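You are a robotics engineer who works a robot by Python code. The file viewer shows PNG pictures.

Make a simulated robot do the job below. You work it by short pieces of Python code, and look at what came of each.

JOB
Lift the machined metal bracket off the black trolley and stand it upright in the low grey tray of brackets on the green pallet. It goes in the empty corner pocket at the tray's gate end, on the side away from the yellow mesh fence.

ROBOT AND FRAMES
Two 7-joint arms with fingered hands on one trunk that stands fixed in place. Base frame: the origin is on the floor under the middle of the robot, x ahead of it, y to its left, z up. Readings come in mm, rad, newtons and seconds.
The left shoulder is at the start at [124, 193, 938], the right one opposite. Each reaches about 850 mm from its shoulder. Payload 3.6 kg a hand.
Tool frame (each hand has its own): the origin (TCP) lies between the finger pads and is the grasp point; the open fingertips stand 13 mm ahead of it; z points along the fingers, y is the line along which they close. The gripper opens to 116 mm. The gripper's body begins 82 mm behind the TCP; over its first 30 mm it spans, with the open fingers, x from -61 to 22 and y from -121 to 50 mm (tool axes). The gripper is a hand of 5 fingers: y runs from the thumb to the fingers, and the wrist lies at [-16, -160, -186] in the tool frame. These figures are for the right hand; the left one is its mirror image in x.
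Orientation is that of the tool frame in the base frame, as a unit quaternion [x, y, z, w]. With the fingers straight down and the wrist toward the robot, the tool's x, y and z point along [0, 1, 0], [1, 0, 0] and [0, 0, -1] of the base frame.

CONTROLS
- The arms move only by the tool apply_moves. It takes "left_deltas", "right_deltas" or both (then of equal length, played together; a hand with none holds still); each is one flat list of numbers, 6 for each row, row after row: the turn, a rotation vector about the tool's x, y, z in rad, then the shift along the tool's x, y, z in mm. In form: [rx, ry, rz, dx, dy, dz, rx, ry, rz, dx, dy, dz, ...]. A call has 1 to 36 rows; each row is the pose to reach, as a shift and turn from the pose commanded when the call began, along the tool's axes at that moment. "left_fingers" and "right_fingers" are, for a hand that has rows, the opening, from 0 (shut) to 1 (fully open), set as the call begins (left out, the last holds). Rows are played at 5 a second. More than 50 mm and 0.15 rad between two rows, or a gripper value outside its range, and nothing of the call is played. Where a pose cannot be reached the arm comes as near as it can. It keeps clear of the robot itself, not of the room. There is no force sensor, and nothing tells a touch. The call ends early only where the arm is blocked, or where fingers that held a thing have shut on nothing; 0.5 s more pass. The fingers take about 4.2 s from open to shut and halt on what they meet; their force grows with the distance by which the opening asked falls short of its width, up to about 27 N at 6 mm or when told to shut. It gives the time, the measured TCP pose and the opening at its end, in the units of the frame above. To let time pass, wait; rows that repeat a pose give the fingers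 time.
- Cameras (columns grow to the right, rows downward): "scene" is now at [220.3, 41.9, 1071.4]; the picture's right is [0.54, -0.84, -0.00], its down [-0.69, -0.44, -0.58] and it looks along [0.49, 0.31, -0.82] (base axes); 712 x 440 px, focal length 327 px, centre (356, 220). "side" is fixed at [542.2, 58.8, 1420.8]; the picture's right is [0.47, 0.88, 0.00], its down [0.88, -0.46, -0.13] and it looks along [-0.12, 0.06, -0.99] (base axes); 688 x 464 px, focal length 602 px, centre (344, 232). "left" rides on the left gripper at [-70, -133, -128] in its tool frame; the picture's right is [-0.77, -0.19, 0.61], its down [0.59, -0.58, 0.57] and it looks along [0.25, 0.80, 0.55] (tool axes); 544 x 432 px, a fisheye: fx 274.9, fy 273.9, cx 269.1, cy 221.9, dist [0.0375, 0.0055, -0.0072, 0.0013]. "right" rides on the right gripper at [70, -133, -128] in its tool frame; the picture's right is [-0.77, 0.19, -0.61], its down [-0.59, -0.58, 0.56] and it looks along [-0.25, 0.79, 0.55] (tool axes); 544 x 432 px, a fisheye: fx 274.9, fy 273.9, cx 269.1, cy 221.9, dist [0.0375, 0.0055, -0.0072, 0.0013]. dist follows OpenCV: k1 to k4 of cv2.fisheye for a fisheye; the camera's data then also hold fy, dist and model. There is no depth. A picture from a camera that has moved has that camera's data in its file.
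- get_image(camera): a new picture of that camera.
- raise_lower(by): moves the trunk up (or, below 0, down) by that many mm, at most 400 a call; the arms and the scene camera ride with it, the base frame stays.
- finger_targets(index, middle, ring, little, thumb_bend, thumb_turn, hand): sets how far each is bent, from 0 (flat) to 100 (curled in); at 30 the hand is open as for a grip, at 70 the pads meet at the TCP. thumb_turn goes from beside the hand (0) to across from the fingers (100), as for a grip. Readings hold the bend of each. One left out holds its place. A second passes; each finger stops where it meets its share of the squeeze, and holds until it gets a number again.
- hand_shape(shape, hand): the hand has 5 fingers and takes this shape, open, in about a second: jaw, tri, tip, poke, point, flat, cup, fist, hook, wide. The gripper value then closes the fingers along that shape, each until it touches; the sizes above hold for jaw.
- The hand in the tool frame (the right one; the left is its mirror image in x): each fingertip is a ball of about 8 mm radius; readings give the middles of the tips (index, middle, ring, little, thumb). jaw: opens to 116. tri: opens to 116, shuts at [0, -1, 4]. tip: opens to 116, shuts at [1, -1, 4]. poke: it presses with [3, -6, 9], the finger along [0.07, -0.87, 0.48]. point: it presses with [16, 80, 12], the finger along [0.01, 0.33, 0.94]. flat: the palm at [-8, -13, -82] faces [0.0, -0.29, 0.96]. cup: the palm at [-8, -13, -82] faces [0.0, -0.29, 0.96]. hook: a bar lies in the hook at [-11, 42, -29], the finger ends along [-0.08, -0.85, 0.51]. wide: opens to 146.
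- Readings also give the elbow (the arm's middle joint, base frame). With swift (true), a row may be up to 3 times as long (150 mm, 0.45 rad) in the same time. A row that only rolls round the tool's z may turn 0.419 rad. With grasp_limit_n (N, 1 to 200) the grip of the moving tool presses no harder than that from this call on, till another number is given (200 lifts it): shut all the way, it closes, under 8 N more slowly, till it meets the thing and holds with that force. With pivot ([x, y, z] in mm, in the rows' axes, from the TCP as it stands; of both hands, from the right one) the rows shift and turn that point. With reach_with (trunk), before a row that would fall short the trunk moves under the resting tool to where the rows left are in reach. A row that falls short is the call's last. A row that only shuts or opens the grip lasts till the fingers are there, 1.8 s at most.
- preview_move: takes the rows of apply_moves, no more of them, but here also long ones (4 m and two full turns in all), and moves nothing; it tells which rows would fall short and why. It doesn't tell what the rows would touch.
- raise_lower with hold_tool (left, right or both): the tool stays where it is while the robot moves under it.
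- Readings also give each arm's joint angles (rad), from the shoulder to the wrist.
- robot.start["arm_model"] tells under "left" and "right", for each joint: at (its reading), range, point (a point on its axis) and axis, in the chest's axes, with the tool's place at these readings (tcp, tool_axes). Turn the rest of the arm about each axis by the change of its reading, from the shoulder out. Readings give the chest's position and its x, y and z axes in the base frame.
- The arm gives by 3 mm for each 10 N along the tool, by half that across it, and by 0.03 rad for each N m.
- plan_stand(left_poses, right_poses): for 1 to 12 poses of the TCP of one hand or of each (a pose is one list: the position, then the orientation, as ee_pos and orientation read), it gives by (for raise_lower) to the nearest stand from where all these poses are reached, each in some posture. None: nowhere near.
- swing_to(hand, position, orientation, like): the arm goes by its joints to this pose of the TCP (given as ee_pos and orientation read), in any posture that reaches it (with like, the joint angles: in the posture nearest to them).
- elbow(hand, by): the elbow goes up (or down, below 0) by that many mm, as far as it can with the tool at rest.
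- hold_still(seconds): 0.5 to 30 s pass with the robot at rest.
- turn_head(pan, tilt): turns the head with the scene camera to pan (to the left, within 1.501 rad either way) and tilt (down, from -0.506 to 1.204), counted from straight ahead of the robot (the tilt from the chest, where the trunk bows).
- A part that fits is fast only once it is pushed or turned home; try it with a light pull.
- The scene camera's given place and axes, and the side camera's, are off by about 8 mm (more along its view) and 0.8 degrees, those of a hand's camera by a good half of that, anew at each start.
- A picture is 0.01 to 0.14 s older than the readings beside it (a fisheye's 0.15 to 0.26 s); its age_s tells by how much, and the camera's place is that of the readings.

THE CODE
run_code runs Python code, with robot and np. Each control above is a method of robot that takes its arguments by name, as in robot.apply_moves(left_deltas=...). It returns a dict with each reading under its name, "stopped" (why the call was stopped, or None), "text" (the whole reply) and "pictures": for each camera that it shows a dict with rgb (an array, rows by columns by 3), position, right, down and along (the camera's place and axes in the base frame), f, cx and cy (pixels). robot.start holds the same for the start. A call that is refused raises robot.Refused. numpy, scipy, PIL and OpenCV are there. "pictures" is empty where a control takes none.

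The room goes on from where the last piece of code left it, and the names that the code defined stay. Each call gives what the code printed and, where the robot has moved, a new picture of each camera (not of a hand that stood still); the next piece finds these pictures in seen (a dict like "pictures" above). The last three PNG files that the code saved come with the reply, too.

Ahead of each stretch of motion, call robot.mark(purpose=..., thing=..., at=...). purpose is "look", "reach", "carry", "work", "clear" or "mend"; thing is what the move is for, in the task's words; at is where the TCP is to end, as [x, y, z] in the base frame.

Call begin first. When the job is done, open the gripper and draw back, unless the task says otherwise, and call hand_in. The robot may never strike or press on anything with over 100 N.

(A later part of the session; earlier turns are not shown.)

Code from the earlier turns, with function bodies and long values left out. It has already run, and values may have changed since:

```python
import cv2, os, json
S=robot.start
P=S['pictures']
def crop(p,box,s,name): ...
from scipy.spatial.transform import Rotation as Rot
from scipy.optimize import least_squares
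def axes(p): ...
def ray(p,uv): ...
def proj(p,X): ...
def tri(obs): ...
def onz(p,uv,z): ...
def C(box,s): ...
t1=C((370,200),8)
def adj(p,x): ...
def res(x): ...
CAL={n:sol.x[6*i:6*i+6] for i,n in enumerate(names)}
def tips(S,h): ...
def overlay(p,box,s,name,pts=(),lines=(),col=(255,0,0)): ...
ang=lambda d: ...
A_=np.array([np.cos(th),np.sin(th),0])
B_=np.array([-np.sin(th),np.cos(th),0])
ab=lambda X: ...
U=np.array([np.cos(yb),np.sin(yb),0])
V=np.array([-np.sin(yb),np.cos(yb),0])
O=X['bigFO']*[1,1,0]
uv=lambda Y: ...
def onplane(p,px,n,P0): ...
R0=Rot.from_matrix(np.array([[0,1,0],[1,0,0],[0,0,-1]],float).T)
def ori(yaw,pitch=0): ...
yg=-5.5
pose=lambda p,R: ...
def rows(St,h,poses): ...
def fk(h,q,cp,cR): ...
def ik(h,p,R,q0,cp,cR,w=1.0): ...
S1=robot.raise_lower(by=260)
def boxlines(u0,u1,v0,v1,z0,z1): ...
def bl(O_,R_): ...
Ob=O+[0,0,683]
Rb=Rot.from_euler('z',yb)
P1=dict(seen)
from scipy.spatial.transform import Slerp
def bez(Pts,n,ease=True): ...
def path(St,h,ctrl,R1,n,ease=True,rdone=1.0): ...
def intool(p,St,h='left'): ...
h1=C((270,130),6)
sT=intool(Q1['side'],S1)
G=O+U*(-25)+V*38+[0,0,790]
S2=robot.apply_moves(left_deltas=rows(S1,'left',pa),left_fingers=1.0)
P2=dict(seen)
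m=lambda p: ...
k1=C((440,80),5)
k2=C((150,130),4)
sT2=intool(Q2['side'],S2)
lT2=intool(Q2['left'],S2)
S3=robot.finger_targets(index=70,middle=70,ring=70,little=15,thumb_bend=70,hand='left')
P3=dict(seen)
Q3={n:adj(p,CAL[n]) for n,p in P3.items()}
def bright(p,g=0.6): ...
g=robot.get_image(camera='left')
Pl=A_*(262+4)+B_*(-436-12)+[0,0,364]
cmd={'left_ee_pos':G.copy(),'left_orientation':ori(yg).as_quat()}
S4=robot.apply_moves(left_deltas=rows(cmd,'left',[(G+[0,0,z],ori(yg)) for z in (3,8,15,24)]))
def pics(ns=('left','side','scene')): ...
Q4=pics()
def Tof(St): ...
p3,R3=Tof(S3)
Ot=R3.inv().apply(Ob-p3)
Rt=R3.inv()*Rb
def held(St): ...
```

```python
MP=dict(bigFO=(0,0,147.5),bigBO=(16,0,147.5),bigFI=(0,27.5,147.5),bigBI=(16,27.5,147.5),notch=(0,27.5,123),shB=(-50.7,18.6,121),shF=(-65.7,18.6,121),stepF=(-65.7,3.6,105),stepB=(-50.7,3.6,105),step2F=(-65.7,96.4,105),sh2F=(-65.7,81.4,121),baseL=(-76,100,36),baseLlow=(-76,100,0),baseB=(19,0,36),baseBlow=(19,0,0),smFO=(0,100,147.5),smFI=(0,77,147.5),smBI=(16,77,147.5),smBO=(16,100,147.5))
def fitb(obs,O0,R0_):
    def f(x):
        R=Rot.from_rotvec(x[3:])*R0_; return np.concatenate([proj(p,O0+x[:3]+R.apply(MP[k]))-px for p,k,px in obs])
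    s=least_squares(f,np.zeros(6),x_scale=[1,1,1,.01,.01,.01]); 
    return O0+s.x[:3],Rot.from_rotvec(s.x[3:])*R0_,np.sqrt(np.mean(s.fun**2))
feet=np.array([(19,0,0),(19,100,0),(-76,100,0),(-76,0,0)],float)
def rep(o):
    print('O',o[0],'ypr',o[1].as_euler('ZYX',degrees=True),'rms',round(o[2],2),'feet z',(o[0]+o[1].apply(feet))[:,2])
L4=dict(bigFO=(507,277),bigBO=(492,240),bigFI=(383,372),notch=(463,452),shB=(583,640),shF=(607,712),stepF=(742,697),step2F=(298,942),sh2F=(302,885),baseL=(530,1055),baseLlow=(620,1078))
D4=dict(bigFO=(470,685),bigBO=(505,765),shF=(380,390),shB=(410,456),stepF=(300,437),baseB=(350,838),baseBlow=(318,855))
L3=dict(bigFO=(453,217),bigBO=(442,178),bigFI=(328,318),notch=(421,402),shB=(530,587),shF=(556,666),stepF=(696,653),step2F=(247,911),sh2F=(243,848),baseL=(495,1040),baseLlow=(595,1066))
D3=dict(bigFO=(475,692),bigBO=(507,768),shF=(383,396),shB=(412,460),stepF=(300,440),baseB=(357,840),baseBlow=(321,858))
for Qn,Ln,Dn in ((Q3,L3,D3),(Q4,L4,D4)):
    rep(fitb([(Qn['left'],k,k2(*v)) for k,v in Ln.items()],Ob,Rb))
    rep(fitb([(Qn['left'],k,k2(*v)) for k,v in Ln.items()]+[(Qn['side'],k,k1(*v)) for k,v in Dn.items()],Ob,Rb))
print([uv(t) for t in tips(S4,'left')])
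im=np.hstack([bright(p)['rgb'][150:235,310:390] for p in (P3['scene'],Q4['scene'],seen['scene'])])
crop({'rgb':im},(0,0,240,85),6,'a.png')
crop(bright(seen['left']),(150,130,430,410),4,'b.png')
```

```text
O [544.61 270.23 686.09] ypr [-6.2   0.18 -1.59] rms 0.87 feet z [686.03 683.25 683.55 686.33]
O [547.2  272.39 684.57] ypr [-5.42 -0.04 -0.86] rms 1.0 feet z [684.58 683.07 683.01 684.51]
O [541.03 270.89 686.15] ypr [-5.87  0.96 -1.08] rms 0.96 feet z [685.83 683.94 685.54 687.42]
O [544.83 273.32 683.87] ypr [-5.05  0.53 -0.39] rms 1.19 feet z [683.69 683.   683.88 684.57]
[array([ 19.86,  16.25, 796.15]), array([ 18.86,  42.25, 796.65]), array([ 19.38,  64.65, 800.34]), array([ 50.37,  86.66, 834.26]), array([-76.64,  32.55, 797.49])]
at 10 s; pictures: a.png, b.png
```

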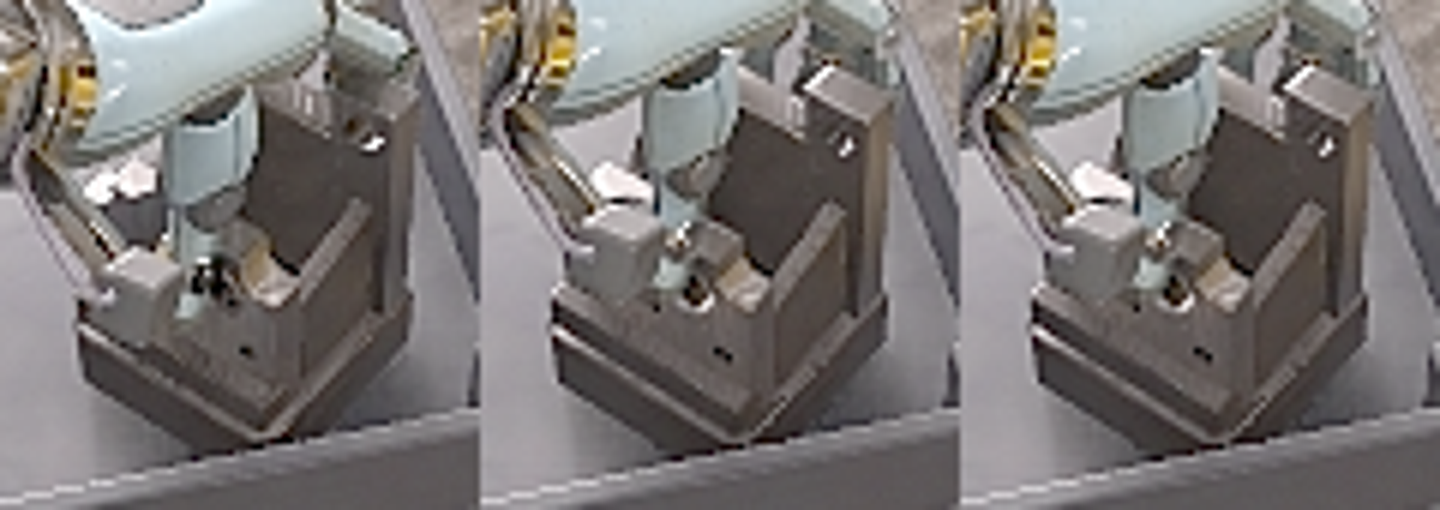

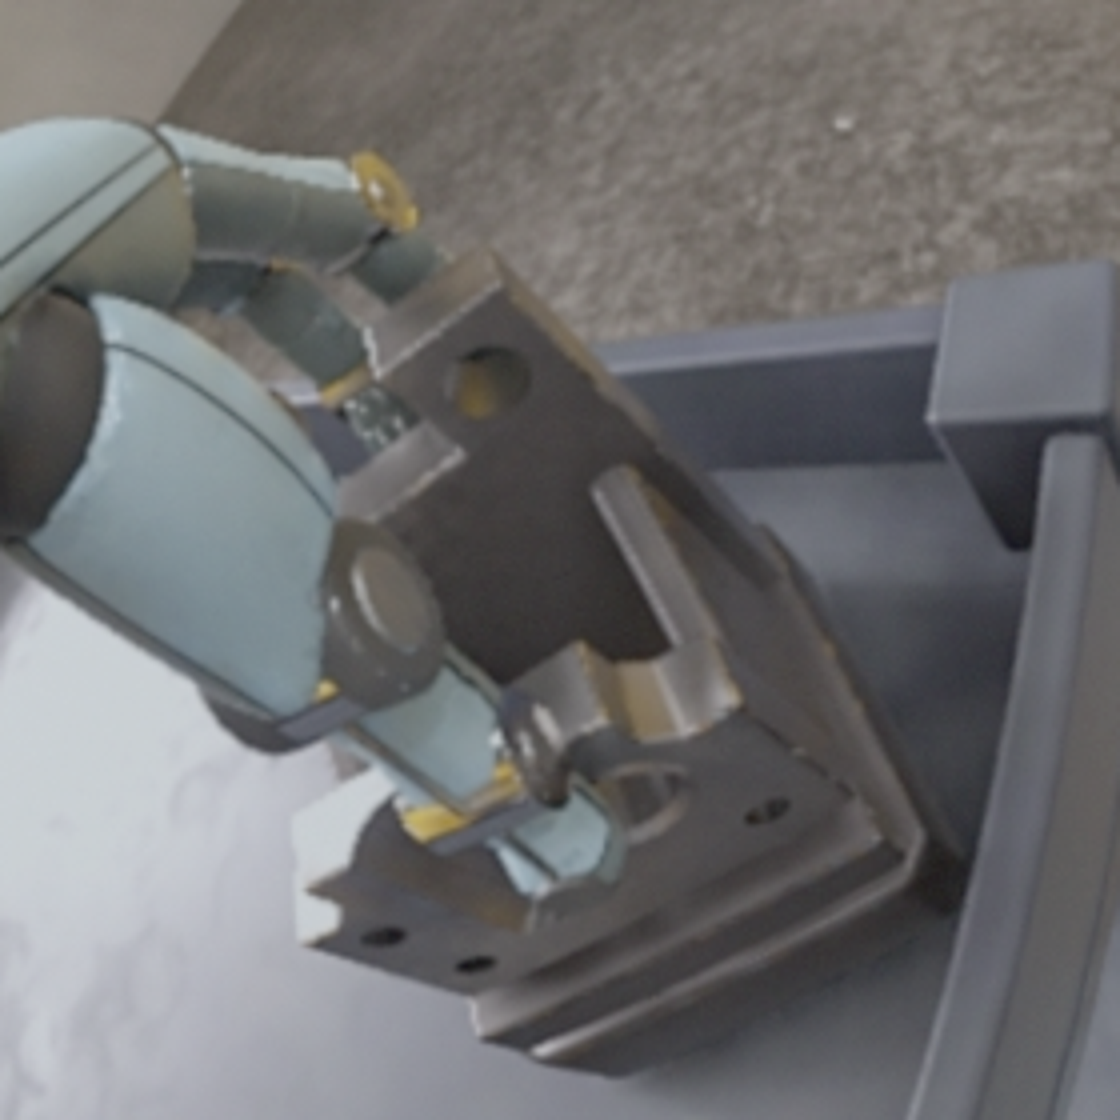

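```python
box=(500,110,660,275)
for i,p in enumerate((P2['side'],P3['side'],Q4['side'])): crop(bright(p,1.5),box,7,'abc'[i]+'.png')
sT3=intool(Q3['side'],S3);lT3=intool(Q3['left'],S3);sT4=intool(Q4['side'],S4);lT4=intool(Q4['left'],S4)
print('open iPIP',*tri([(sT2,k1(640,815)),(lT2,k2(318,185))]))
print('S3 iPIP',*tri([(sT3,k1(585,795)),(lT3,k2(373,188))]))
print('S4 iPIP',*tri([(sT4,k1(595,785)),(lT4,k2(382,190))]))
print('S3 thMCP',*tri([(sT3,k1(422,312)),(lT3,k2(382,605))]),'IP',*tri([(sT3,k1(390,340)),(lT3,k2(540,762))]))
print('S4 thMCP',*tri([(sT4,k1(443,303)),(lT4,k2(380,600))]),'IP',*tri([(sT4,k1(408,333)),(lT4,k2(537,745))]))
print('little PIP end',*tri([(sT2,k1(975,562)),(sT,h1(752,322))]))
print('ring PIP',*tri([(sT2,k1(928,737)),(sT,h1(693,548))]))
print('mid PIP',*tri([(sT2,k1(840,830)),(sT,h1(605,668))]))
print('idx PIP',*tri([(sT2,k1(693,805)),(sT,h1(440,665))]))
print('little MCP',*tri([(sT2,k1(962,368)),(sT,h1(645,95))]))
```

```text
open iPIP [-18.    59.88 -47.56] [1.35 1.35]
S3 iPIP [-25.94  53.76 -44.1 ] [1.42 1.42]
S4 iPIP [-26.98  51.24 -41.61] [1.14 1.14]
S3 thMCP [-16.58 -47.29 -49.88] [0.8 0.8] IP [-10.68 -50.26 -12.14] [0.58 0.58]
S4 thMCP [-16.12 -46.61 -46.89] [1.02 1.02] IP [-11.07 -48.76  -9.83] [0.54 0.54]
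little PIP end [ 53.74  38.84 -66.06] [0.8 0.8]
ring PIP [ 28.2   66.08 -70.78] [0.44 0.44]
mid PIP [  7.99  75.84 -64.89] [0.7 0.7]
idx PIP [-13.6   62.02 -58.71] [0.23 0.23]
little MCP [ 50.47   5.96 -98.11] [0.53 0.53]
at 10 s; pictures: a.png, b.png, c.png
```

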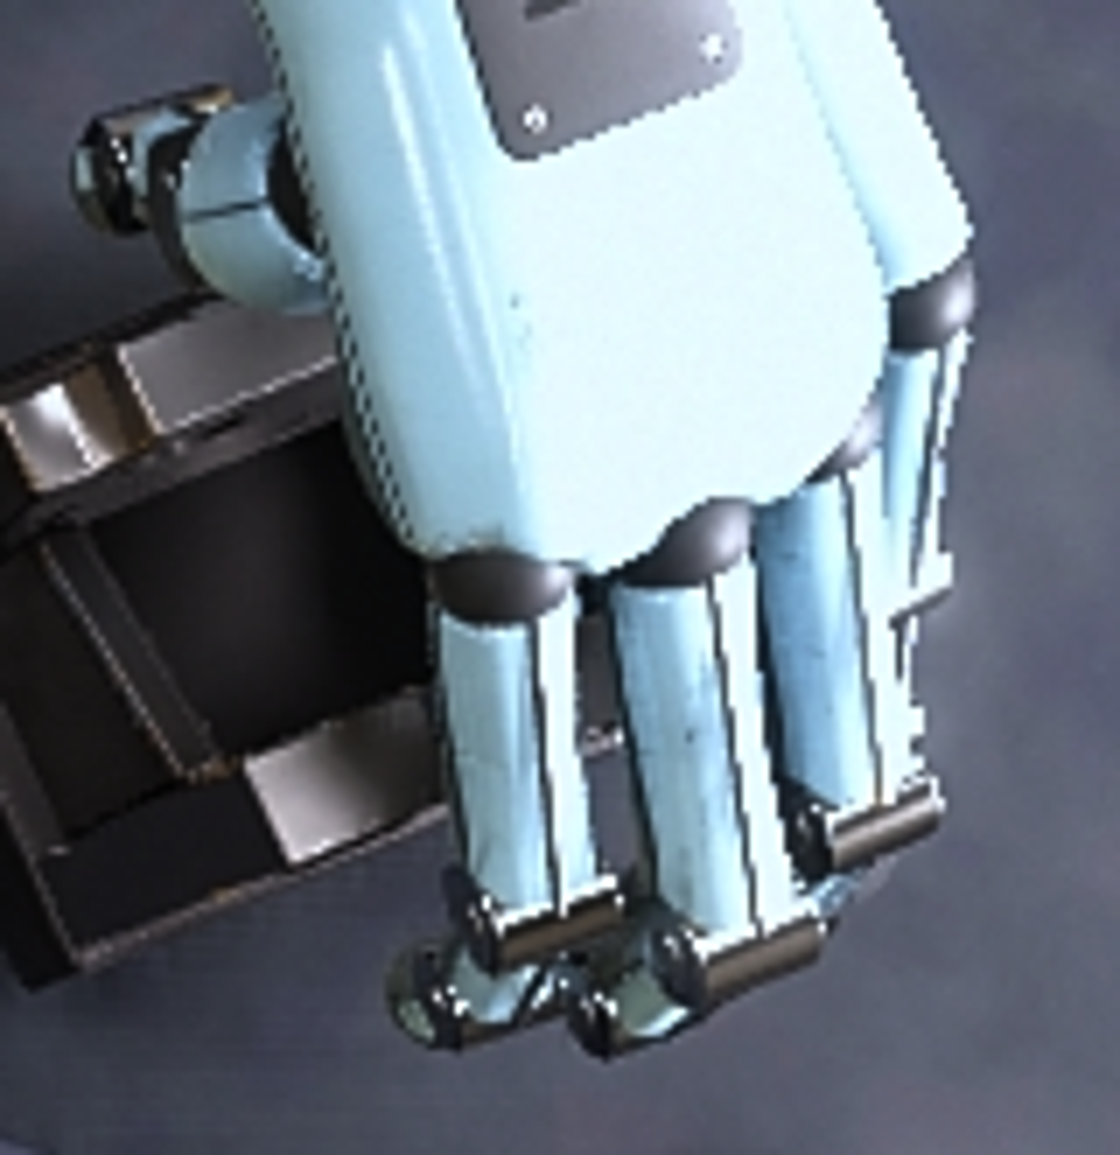

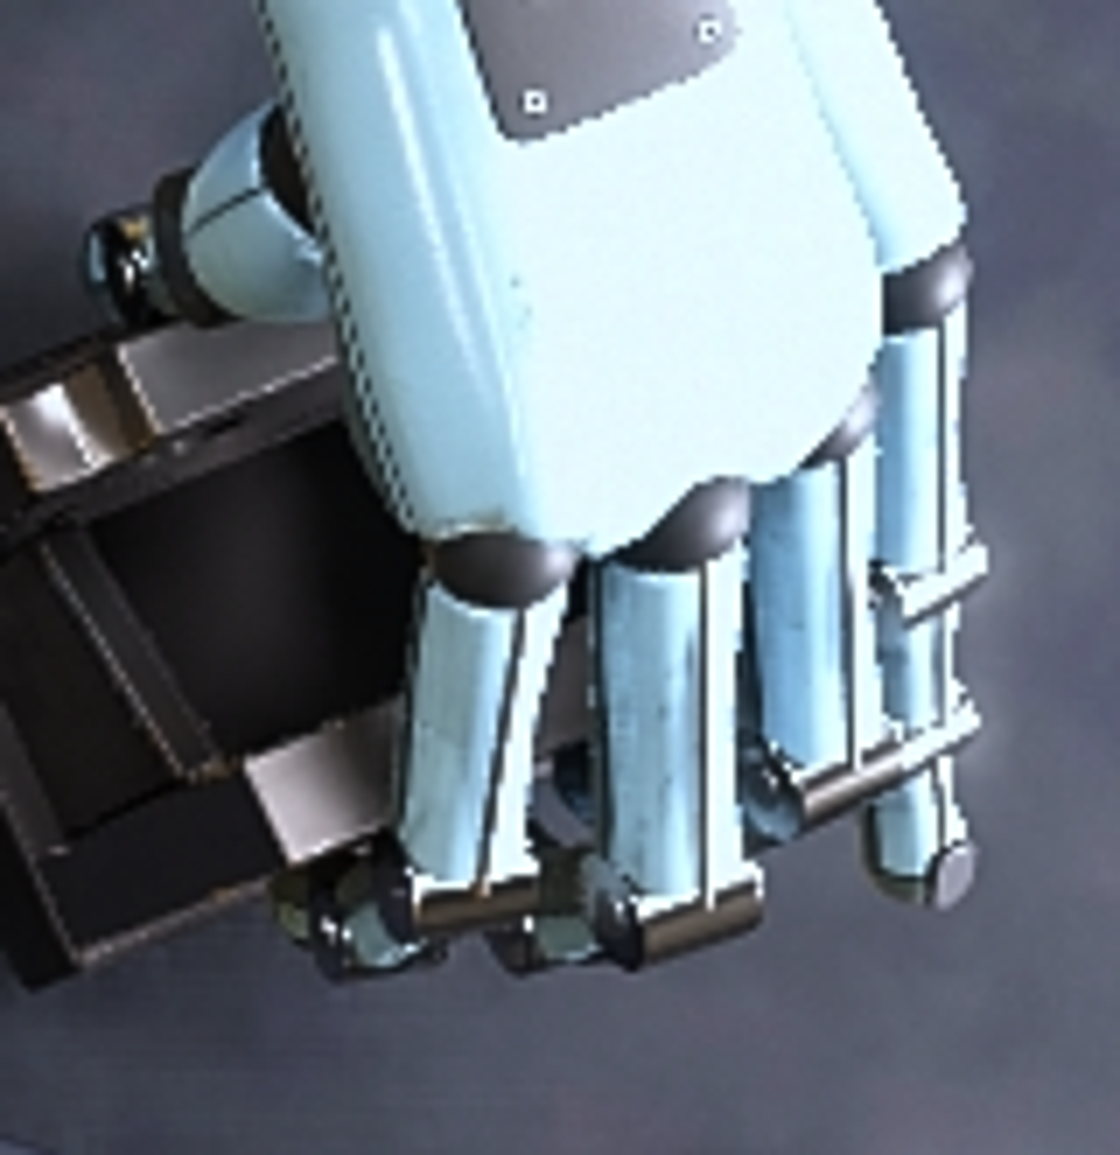

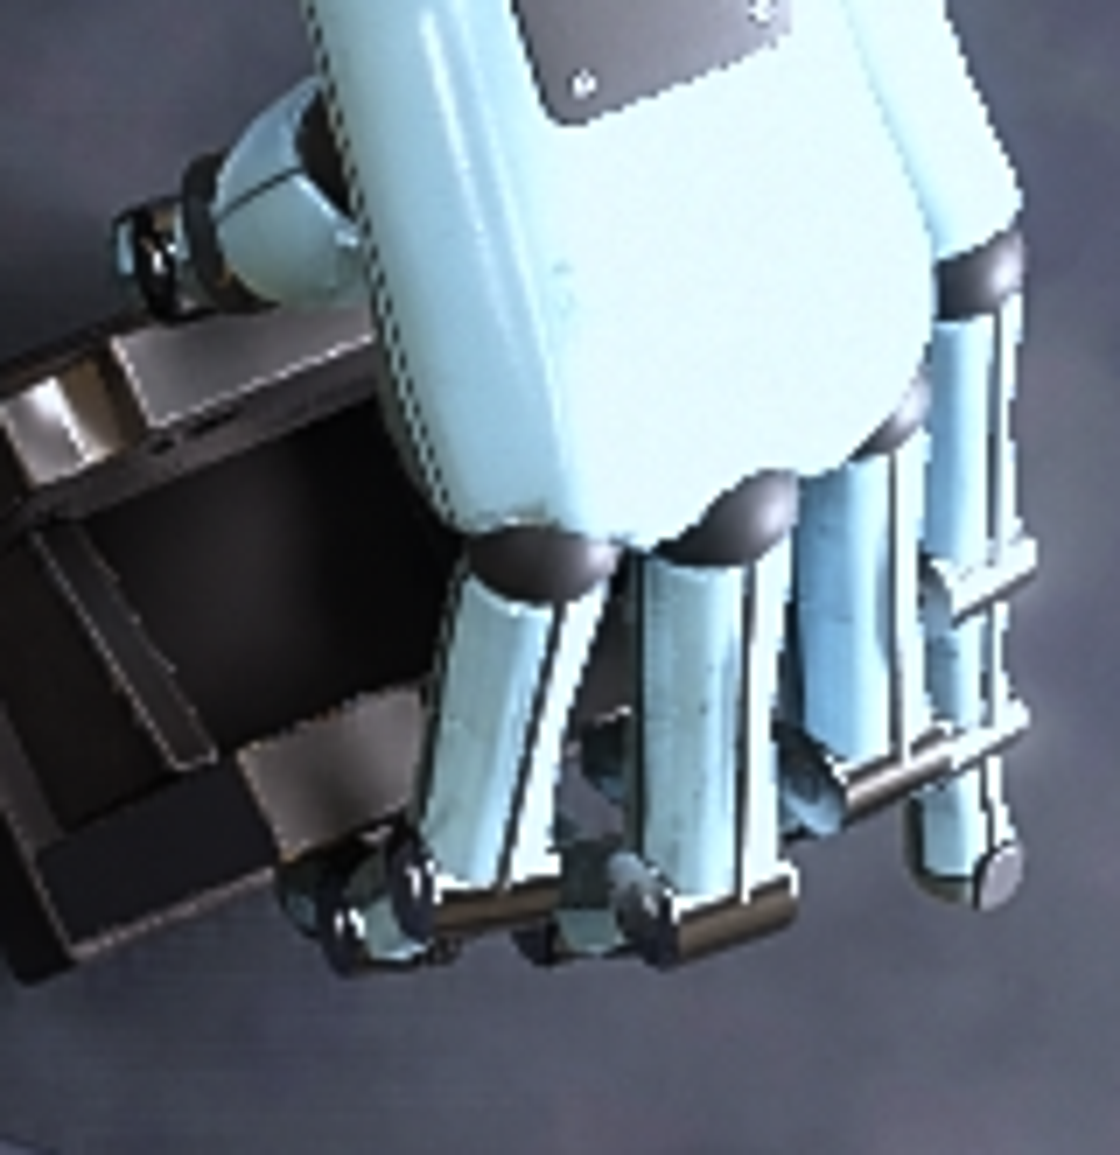

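```python
g=robot.get_image(camera='left');print({k:v for k,v in g.items() if k!='pictures'})
def toolfromcam(p):
    pT=intool(P['left'],S); R=Rot.from_matrix(axes(p)@axes(pT).T); return np.array(p['position'])-R.apply(pT['position']),(R*R0.inv()).as_euler('ZYX',degrees=True)
for n,p in (('S1',P1['left']),('S2',P2['left']),('S3',P3['left']),('now',g['pictures']['left'])): print(n,*toolfromcam(p))
for St in (S,S1,S2,S3,S4):
    p,R,pts=fk('left',St['left_joint angles'],np.array(St['chest position']),np.array(St['chest axes']).T); print(p,(R*R0.inv()).as_euler('ZYX',degrees=True),St['left_ee_pos'],(Rot.from_quat(St['left_orientation'])*R0.inv()).as_euler('ZYX',degrees=True))
# track the plate on the back of the hand in the fixed camera
def track(pa,pb,box,s=4):
    f=lambda p:cv2.resize(cv2.cvtColor(p['rgb'],cv2.COLOR_RGB2GRAY),None,fx=s,fy=s,interpolation=cv2.INTER_CUBIC)
    A,B=f(pa),f(pb);t=A[box[1]*s:box[3]*s,box[0]*s:box[2]*s]
    m=cv2.matchTemplate(B,t,cv2.TM_CCOEFF_NORMED);_,v,_,loc=cv2.minMaxLoc(m);return np.array(loc)/s-box[:2],v
now=robot.get_image(camera='side')['pictures']['side']
for n,p in (('S2',P2['side']),('S4',Q4['side']),('now',now)): print(n,track(P3['side'],p,(562,75,610,132)),track(P3['side'],p,(525,25,600,65)))
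pt=onz(Q3['side'],(586,103),925);print(pt,proj(Q3['side'],pt+[0,0,10])-proj(Q3['side'],pt))
crop(bright(P['right'],0.7),(70,190,210,350),7,'a.png')
crop(bright(P['side'],0.6),(40,250,260,464),5,'b.png')
```

```text
{'stopped': None, 'text': 'taken', 'taken': ''}
S1 [417.82 105.75 805.26] [-0.14  0.25 -0.06]
S2 [526.57 312.03 791.11] [-5.77 -0.01  0.39]
S3 [525.24 314.08 789.88] [-5.31 -0.35 -0.1 ]
now [523.88 312.29 805.  ] [-5.27  0.52 -0.17]
[419.28 105.54 547.54] [ 0.06 -0.02  0.05] [419.3, 104.3, 546.4] [0. 0. 0.]
[418.77 105.68 805.31] [-0.06 -0.05 -0.08] [419.4, 106.3, 806.4] [-0.16  0.    0.  ]
[528.18 313.29 792.23] [-5.66 -0.27  0.4 ] [526.3, 312.5, 792.1] [-5.75 -0.22  0.42]
[524.08 314.24 789.37] [-5.36 -0.56 -0.2 ] [525.1, 313.8, 789.0] [-5.27 -0.57 -0.05]
[525.3  312.37 805.04] [-5.39  0.34 -0.12] [525.6, 312.3, 805.6] [-5.43  0.32 -0.02]
S2 (array([0.25, 2.5 ]), 0.9594288468360901) (array([1., 2.]), 0.9543887972831726)
S4 (array([ 6.75, -3.25]), 0.9336411356925964) (array([ 7.  , -5.25]), 0.9084561467170715)
now (array([ 6.75, -3.25]), 0.9337434768676758) (array([ 7.  , -5.25]), 0.9085081219673157)
[481.16 330.2  925.  ] [ 4.71 -4.1 ]
at 10 s; pictures: a.png, b.png
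```

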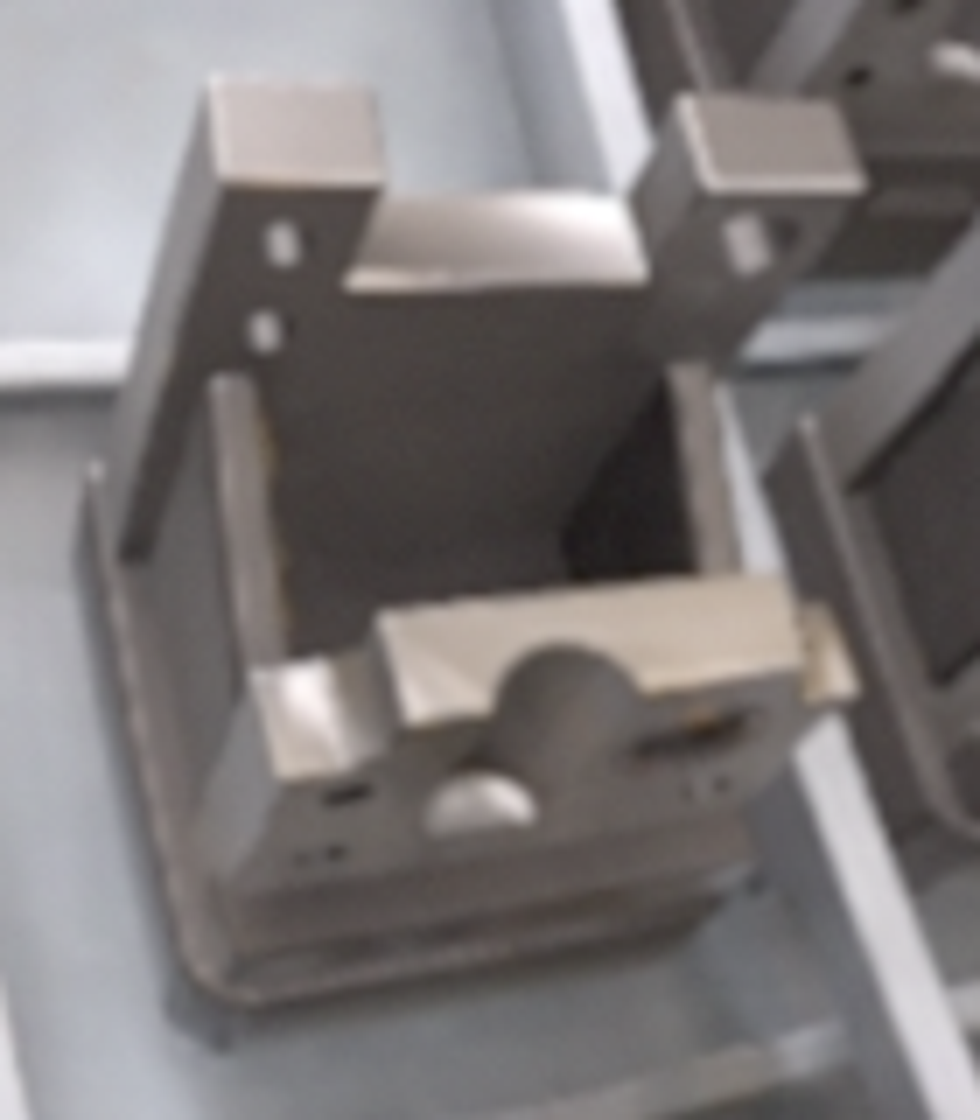

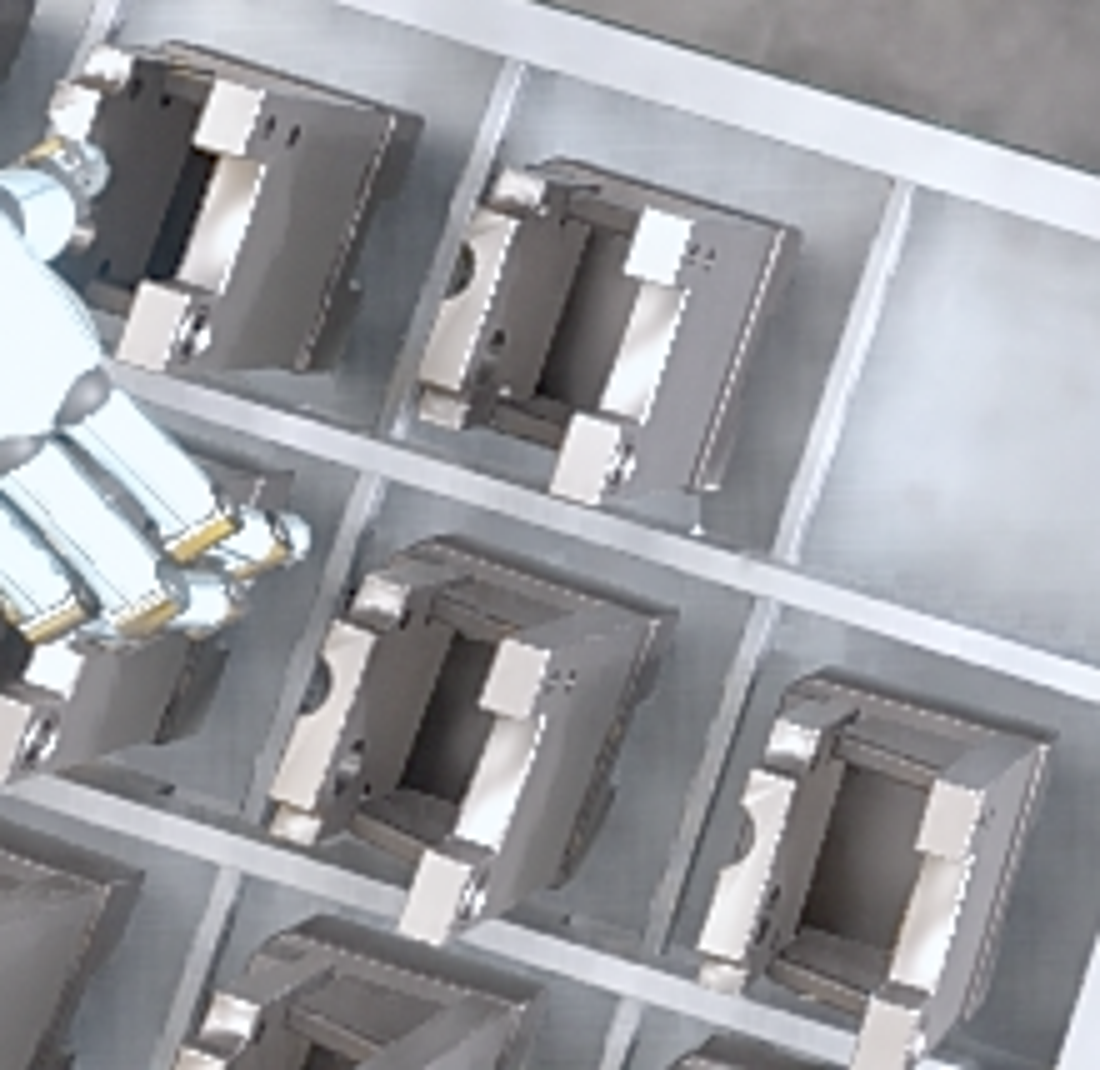

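```python
def avg(n,k=6):
    ps=[robot.get_image(camera=n)['pictures'][n] for i in range(k)];q=dict(ps[0]);q['rgb']=np.mean([p['rgb'] for p in ps],0).astype(np.uint8);return q
sdn=avg('side');scn=avg('scene');lfn=avg('left')
def lk(pa,pb,pts,w=9,s=4):
    f=lambda p:cv2.resize(cv2.cvtColor(bright(p,0.6)['rgb'],cv2.COLOR_RGB2GRAY),None,fx=s,fy=s,interpolation=cv2.INTER_CUBIC)
    a_=((np.array(pts)+0.5)*s-0.5).astype(np.float32)
    b_,st,er=cv2.calcOpticalFlowPyrLK(f(pa),f(pb),a_,None,winSize=(w*s,w*s),maxLevel=3);return (b_-a_)/s
print(lk(P3['side'],sdn,[k1(321,858),k1(357,840),k1(200,475),k1(225,455),k1(300,440),k1(383,396),k1(507,768),t1(808,322)]))
print(lk(P1['side'],P3['side'],[k1(321,858),k1(357,840),k1(200,475),k1(225,455),k1(300,440),k1(383,396),k1(507,768),t1(808,322)]))
print(lk(P3['scene'],scn,[(323,211),(322,203),(354,222),(378,207),(378,198),(389,208),(407,216),(192,245)]))
im=np.hstack([bright(p,0.6)['rgb'][150:260,470:570] for p in (P3['side'],sdn)])
crop({'rgb':im},(0,0,200,110),7,'a.png')
d=np.clip(128+3*(sdn['rgb'].astype(int)-P3['side']['rgb']),0,255).astype(np.uint8)
crop({'rgb':d},(450,130,600,280),6,'b.png')
crop(bright(lfn,0.5),(250,270,410,410),7,'c.png')
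```

```text
[[-0.7  -0.8 ]
 [-0.47 -0.8 ]
 [-0.67 -0.91]
 [-0.81 -0.69]
 [-0.53 -1.  ]
 [-0.7  -0.98]
 [-0.43 -1.45]
 [-0.    0.01]]
[[ 0.06 -0.  ]
 [ 0.03  0.01]
 [-0.01 -0.13]
 [-0.01 -0.09]
 [ 0.04  0.24]
 [ 0.1   0.06]
 [ 0.04 -0.  ]
 [-0.03  0.06]]
[[-0.92  0.39]
 [-1.01  0.37]
 [-0.15  0.15]
 [-0.58  0.18]
 [-0.82  0.37]
 [-0.79 -0.15]
 [-0.67 -0.  ]
 [-3.4  -6.18]]
at 10 s; pictures: a.png, b.png, c.png
```

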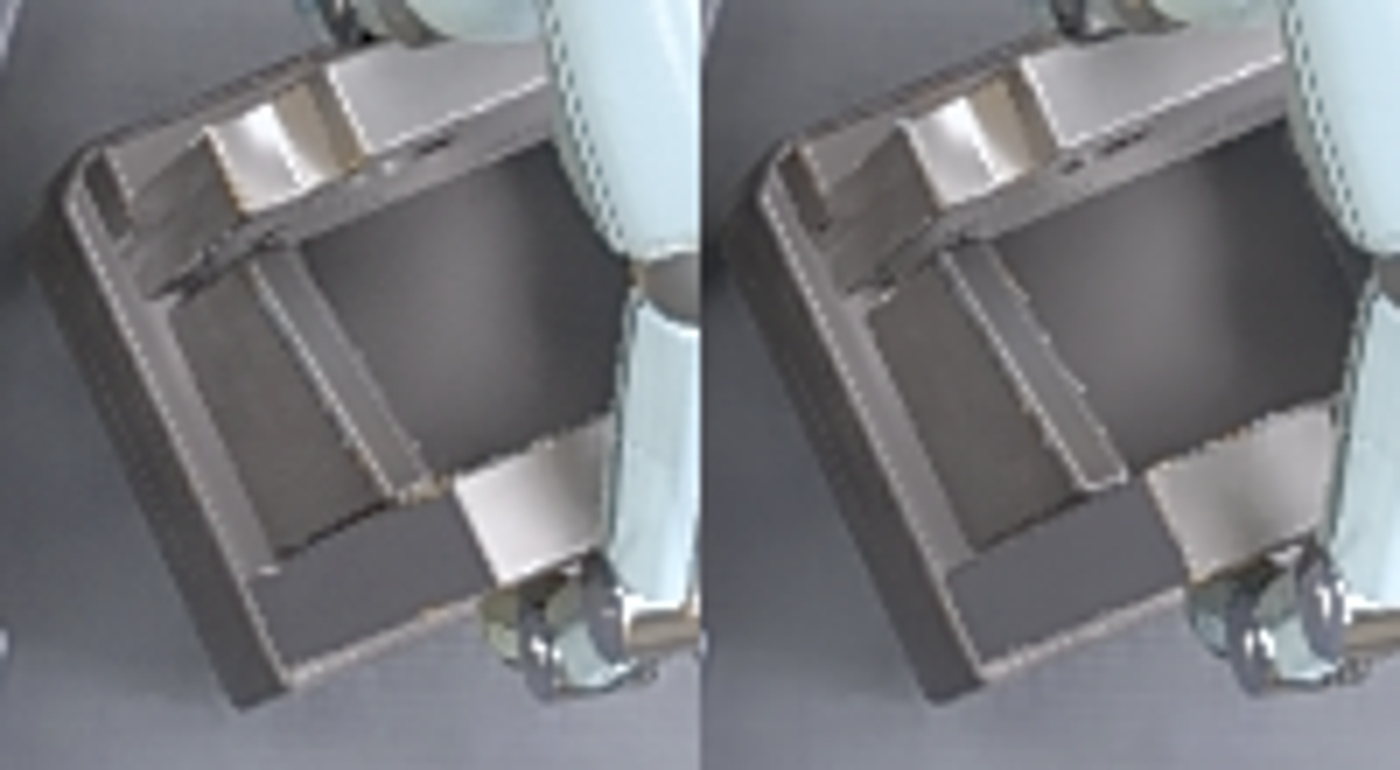

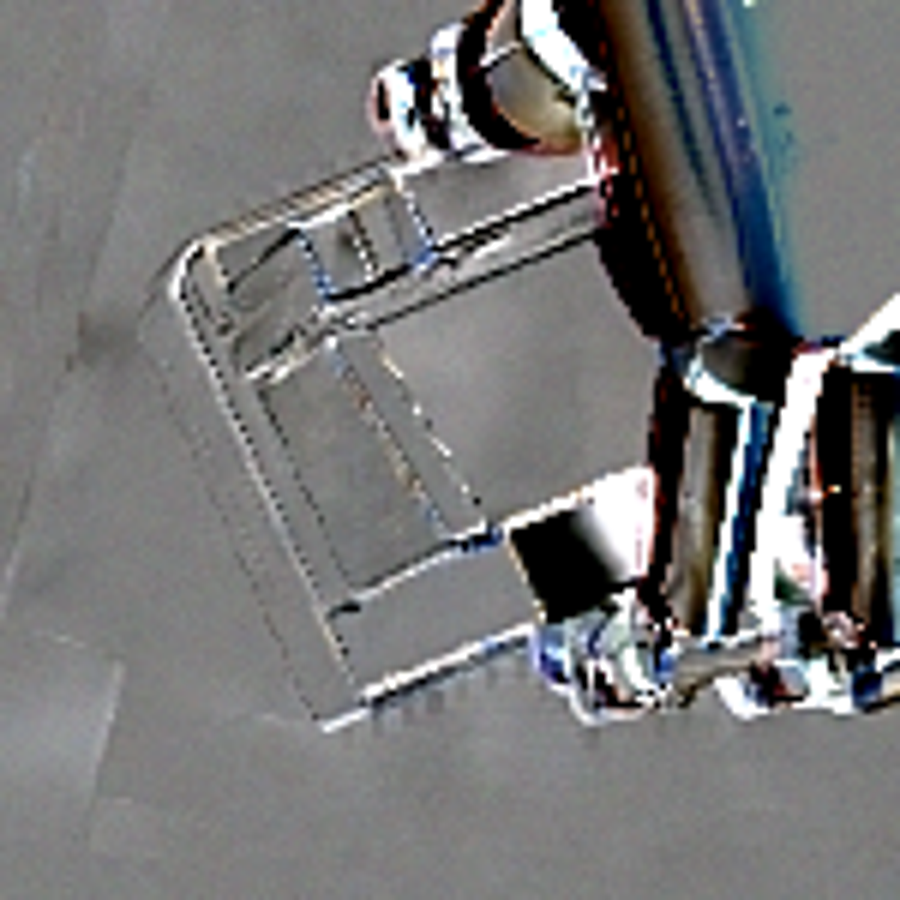

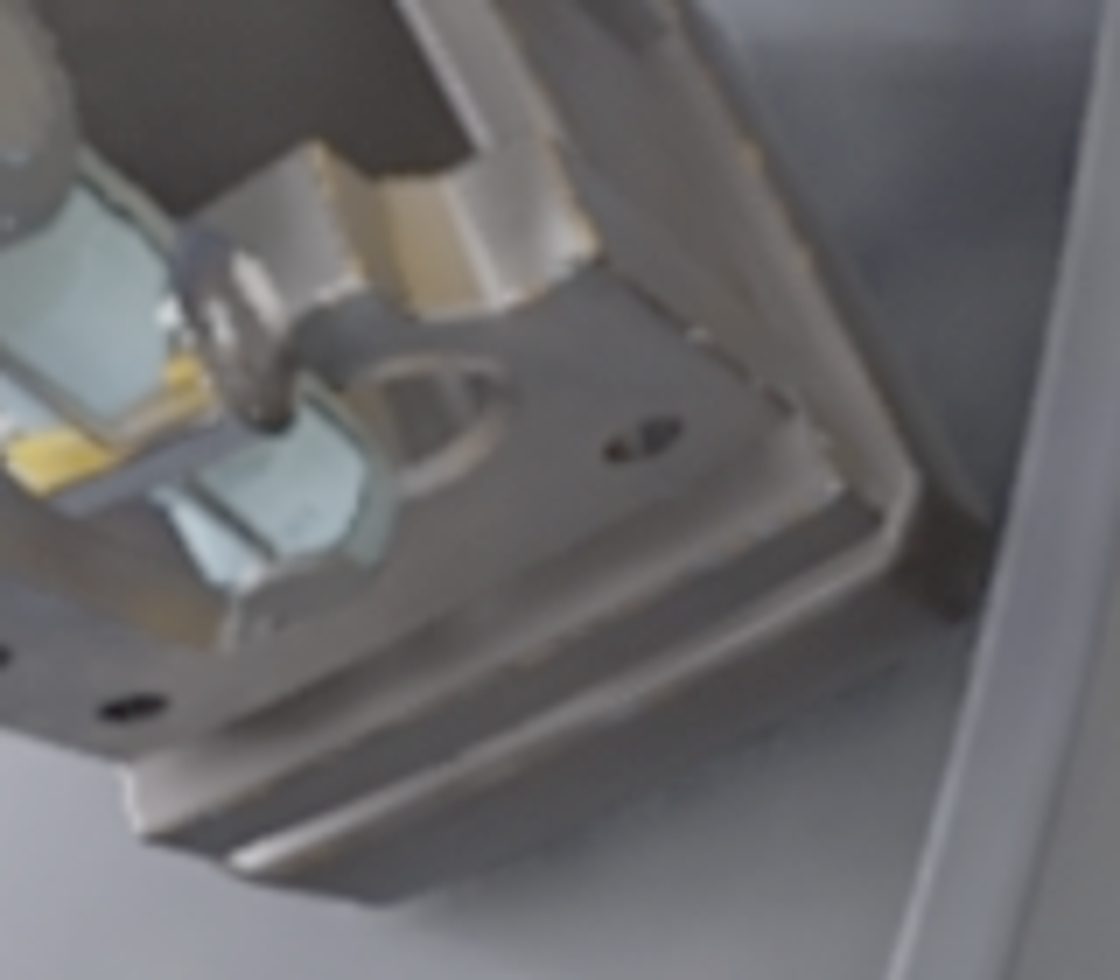

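```python
def ori3(y,p,r_): return Rot.from_euler('ZYX',[y,p,r_],degrees=True)*R0
G2=O+U*(-29.5)+V*39+[0,0,794]; RG2=ori3(yg-4,-5,5)
cmd={'left_ee_pos':G+[0,0,24],'left_orientation':ori(yg).as_quat()}
robot.mark(purpose='mend',thing='machined metal bracket',at=[float(v) for v in G2])
sl=Slerp([0,1],Rot.concatenate([ori(yg),RG2]))
a0=G+[0,0,14]
pa=[(a0,ori(yg))]+[(a0+(G2-a0)*k,sl(k)) for k in (0.1,0.55,1)]
S5=robot.apply_moves(left_deltas=rows(cmd,'left',pa),left_fingers=0.9)
def short(St):
    print({k:St[k] for k in ('time','stopped','left_ee_pos','left_gripper_width','left_shape','left_bend')},(Rot.from_quat(St['left_orientation'])*R0.inv()).as_euler('ZYX',degrees=True)); print(St['left_fingertips'])
short(S5);print(G2);print([uv(t) for t in tips(S5,'left')])
cmd={'left_ee_pos':G2.copy(),'left_orientation':RG2.as_quat()}
if S5['stopped'] is None and S5['left_gripper_width']>95:
    S6=robot.apply_moves(left_deltas=[0.]*6,left_fingers=0.0)
    short(S6);print([uv(t) for t in tips(S6,'left')]);print(S6['text'])
    Q6=pics()
    overlay(bright(Q6['left']),(150,130,430,410),4,'a.png',tips(S6,'left'))
    crop(bright(Q6['side'],1.3),(470,100,660,275),6,'b.png')
```

```text
{'time': 11.1, 'stopped': None, 'left_ee_pos': [522.9, 315.6, 795.9], 'left_gripper_width': 99.8, 'left_shape': 'jaw', 'left_bend': [37.0, 40.0, 41.0, 22.0, 38.0, 96.0]} [-9.09 -5.13  5.13]
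[[-21.4, 54.7, 8.8], [5.5, 51.7, 7.7], [29.0, 50.2, 5.7], [50.1, 72.0, -24.8], [-2.7, -58.8, 2.7]]
[522.27 315.38 794.  ]
[array([ 25.12,  15.26, 790.15]), array([ 23.53,  42.11, 793.37]), array([ 23.16,  65.4 , 797.31]), array([ 43.12,  82.45, 831.4 ]), array([-87.23,  40.56, 787.73])]
{'time': 12.2, 'stopped': None, 'left_ee_pos': [521.5, 314.0, 795.5], 'left_gripper_width': 96.1, 'left_shape': 'jaw', 'left_bend': [35.0, 40.0, 40.0, 31.0, 38.0, 98.0]} [-9.58 -5.18  5.24]
[[-9.2, 58.3, 5.3], [9.7, 52.0, 4.4], [27.7, 52.0, -0.3], [43.7, 66.3, -18.9], [-0.6, -54.7, 4.3]]
[array([ 27.7 ,  24.66, 794.67]), array([ 22.56,  43.82, 796.71]), array([ 23.26,  61.31, 803.01]), array([ 36.7 ,  74.61, 824.2 ]), array([-84.09,  41.27, 786.24])]
time: 12.2
left_ee_pos: [521.5, 314.0, 795.5]
left_orientation: [0.761, 0.646, 0.064, 0.005]
left_gripper_width: 96.1
left_shape: jaw
left_bend: [35.0, 40.0, 40.0, 31.0, 38.0, 98.0]
left_fingertips: [[-9.2, 58.3, 5.3], [9.7, 52.0, 4.4], [27.7, 52.0, -0.3], [43.7, 66.3, -18.9], [-0.6, -54.7, 4.3]]
left_joint angles: [0.026, 0.518, 0.079, 1.833, 0.557, -0.852, -0.141]
left_elbow: [61.1, 350.1, 929.5]
right_ee_pos: [354.6, -318.0, 739.9]
right_orientation: [0.706, 0.708, 0.001, 0.001]
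right_gripper_width: 115.9
right_shape: jaw
right_bend: [30.0, 30.0, 30.0, 30.0, 30.0, 98.0]
right_fingertips: [[8.5, 65.9, 5.0], [-9.9, 66.3, 5.3], [-27.6, 65.6, -0.6], [-43.5, 66.2, -20.1], [0.1, -66.6, 4.8]]
right_joint angles: [-0.457, 0.592, 0.005, 2.091, 0.37, -0.663, 0.237]
right_elbow: [-89.0, -359.0, 973.2]
left joints allow a turn about the tool's z of: [1.571, -0.698]
trunk travel left (down, up): [-397.0, 365.0]
chest position: [24.0, 0.0, 1204.4]
chest axes: [[0.9967, 0.0001, -0.081], [-0.0001, 1.0, 0.0001], [0.081, -0.0001, 0.9967]]
head pan, tilt: [0.567, 0.956]
at 12 s; pictures: scene, left, side, a.png, b.png
```

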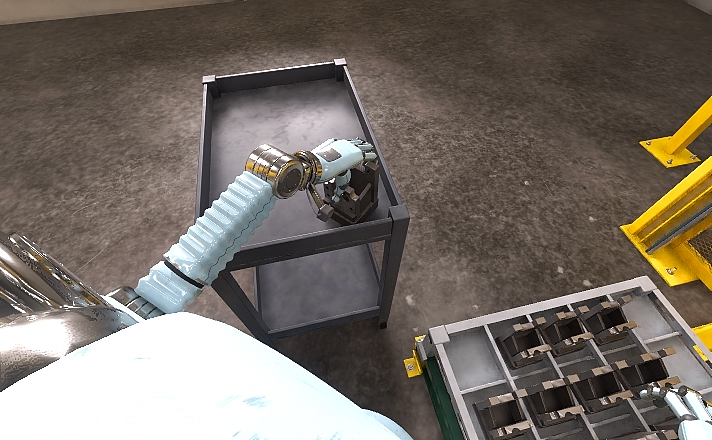

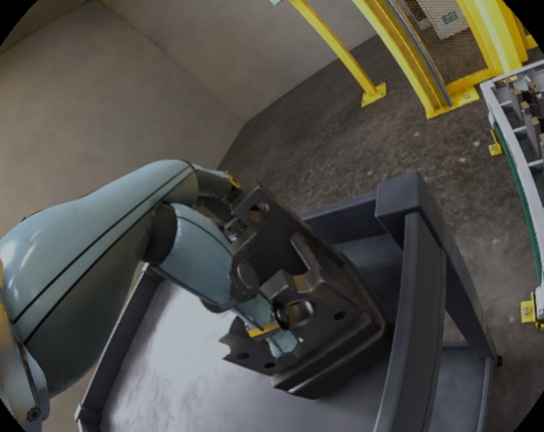

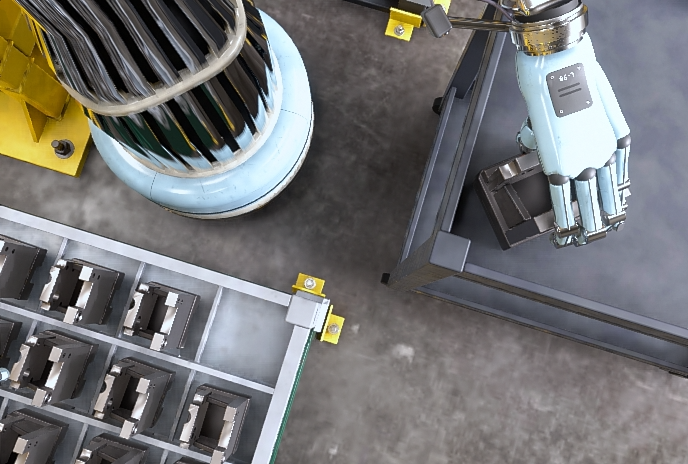

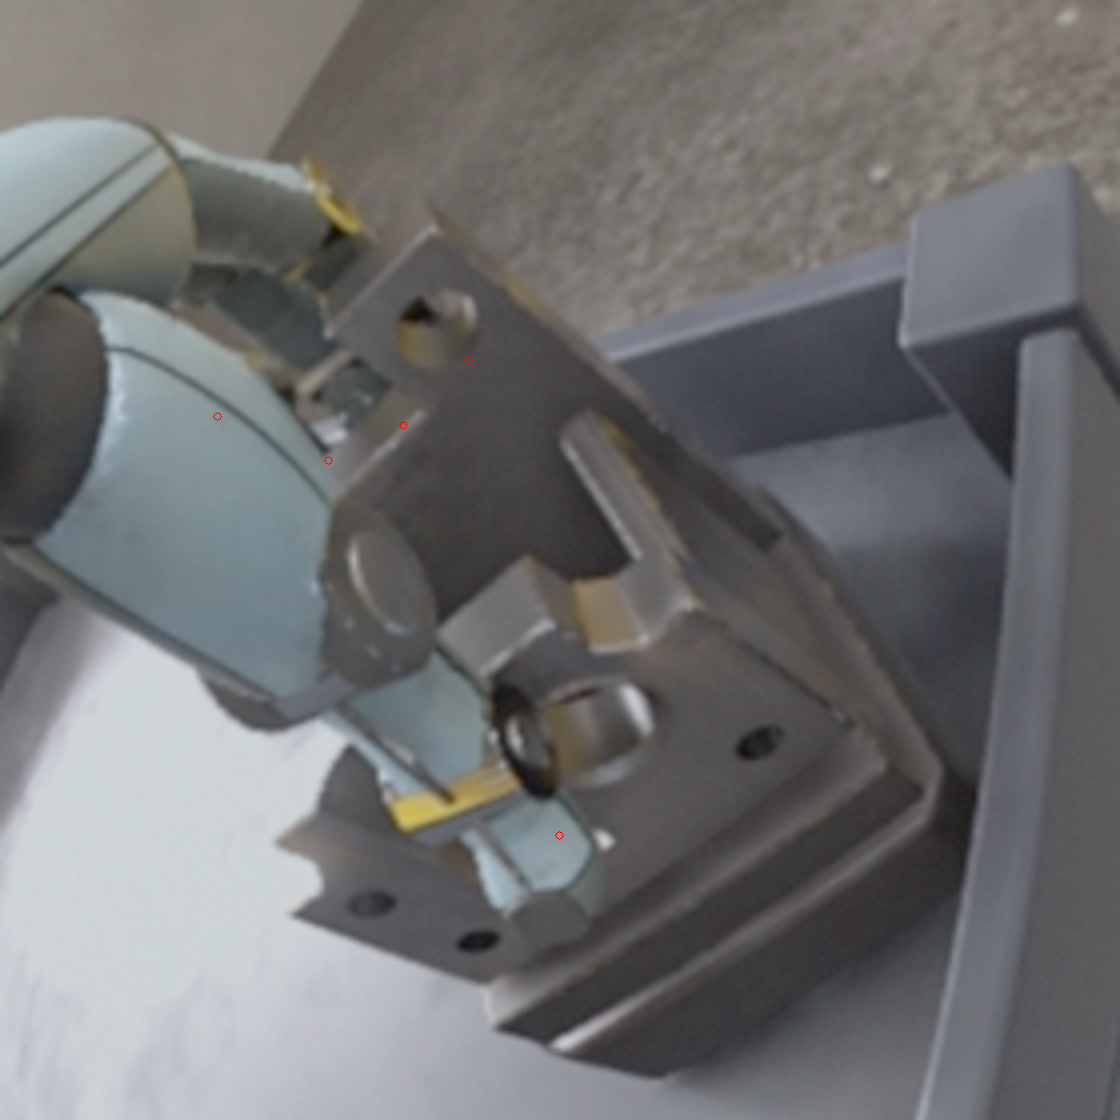

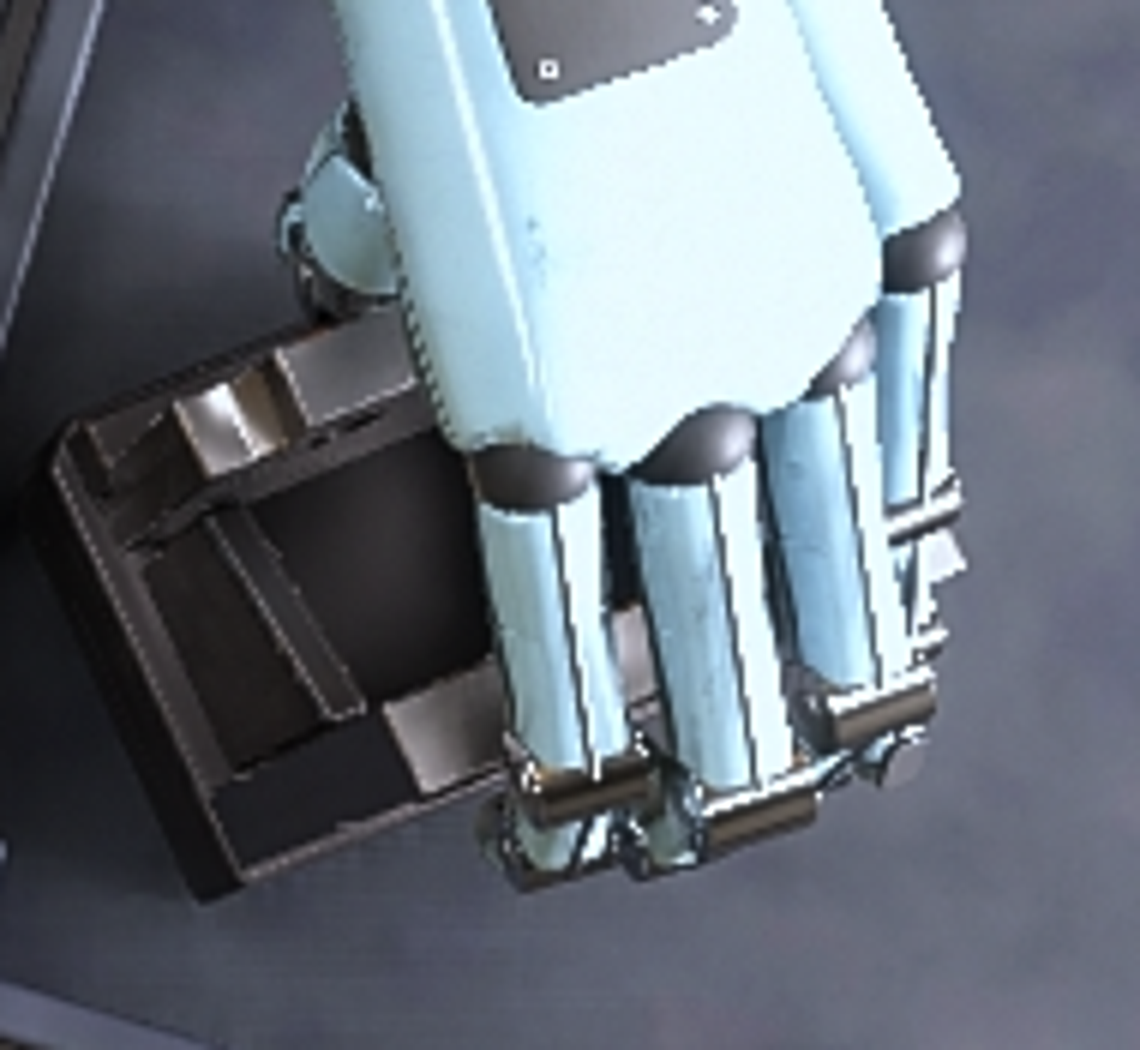

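```python
S7=robot.hold_still(seconds=0.5)
short(S7);print([uv(t) for t in tips(S7,'left')])
Q7=pics()
overlay(bright(Q7['left']),(150,130,430,410),4,'a.png',tips(S7,'left'))
crop(bright(Q7['side'],1.3),(470,100,660,275),6,'b.png')
print(lk(P3['side'],Q7['side'],[k1(321,858),k1(357,840),k1(200,475),k1(225,455),k1(300,440),k1(383,396),k1(507,768),t1(808,322)]))
```

```text
{'time': 12.7, 'stopped': None, 'left_ee_pos': [521.2, 314.1, 795.7], 'left_gripper_width': 96.7, 'left_shape': 'jaw', 'left_bend': [36.0, 40.0, 40.0, 31.0, 38.0, 98.0]} [-9.67 -5.26  5.17]
[[-8.9, 56.9, 5.4], [10.4, 51.8, 5.2], [27.7, 52.0, -0.3], [43.7, 66.3, -18.9], [-0.1, -54.2, 4.0]]
[array([ 26.01,  25.04, 794.77]), array([ 22.19,  44.58, 796.23]), array([ 22.98,  61.3 , 803.25]), array([ 36.41,  74.6 , 824.45]), array([-83.88,  41.85, 786.75])]
[[-0.63 -0.96]
 [-0.5  -0.86]
 [-0.63 -1.  ]
 [-0.78 -0.67]
 [-0.61 -1.02]
 [-0.84 -1.11]
 [-0.59 -1.36]
 [ 0.    0.02]]
at 13 s; pictures: scene, side, a.png, b.png
```

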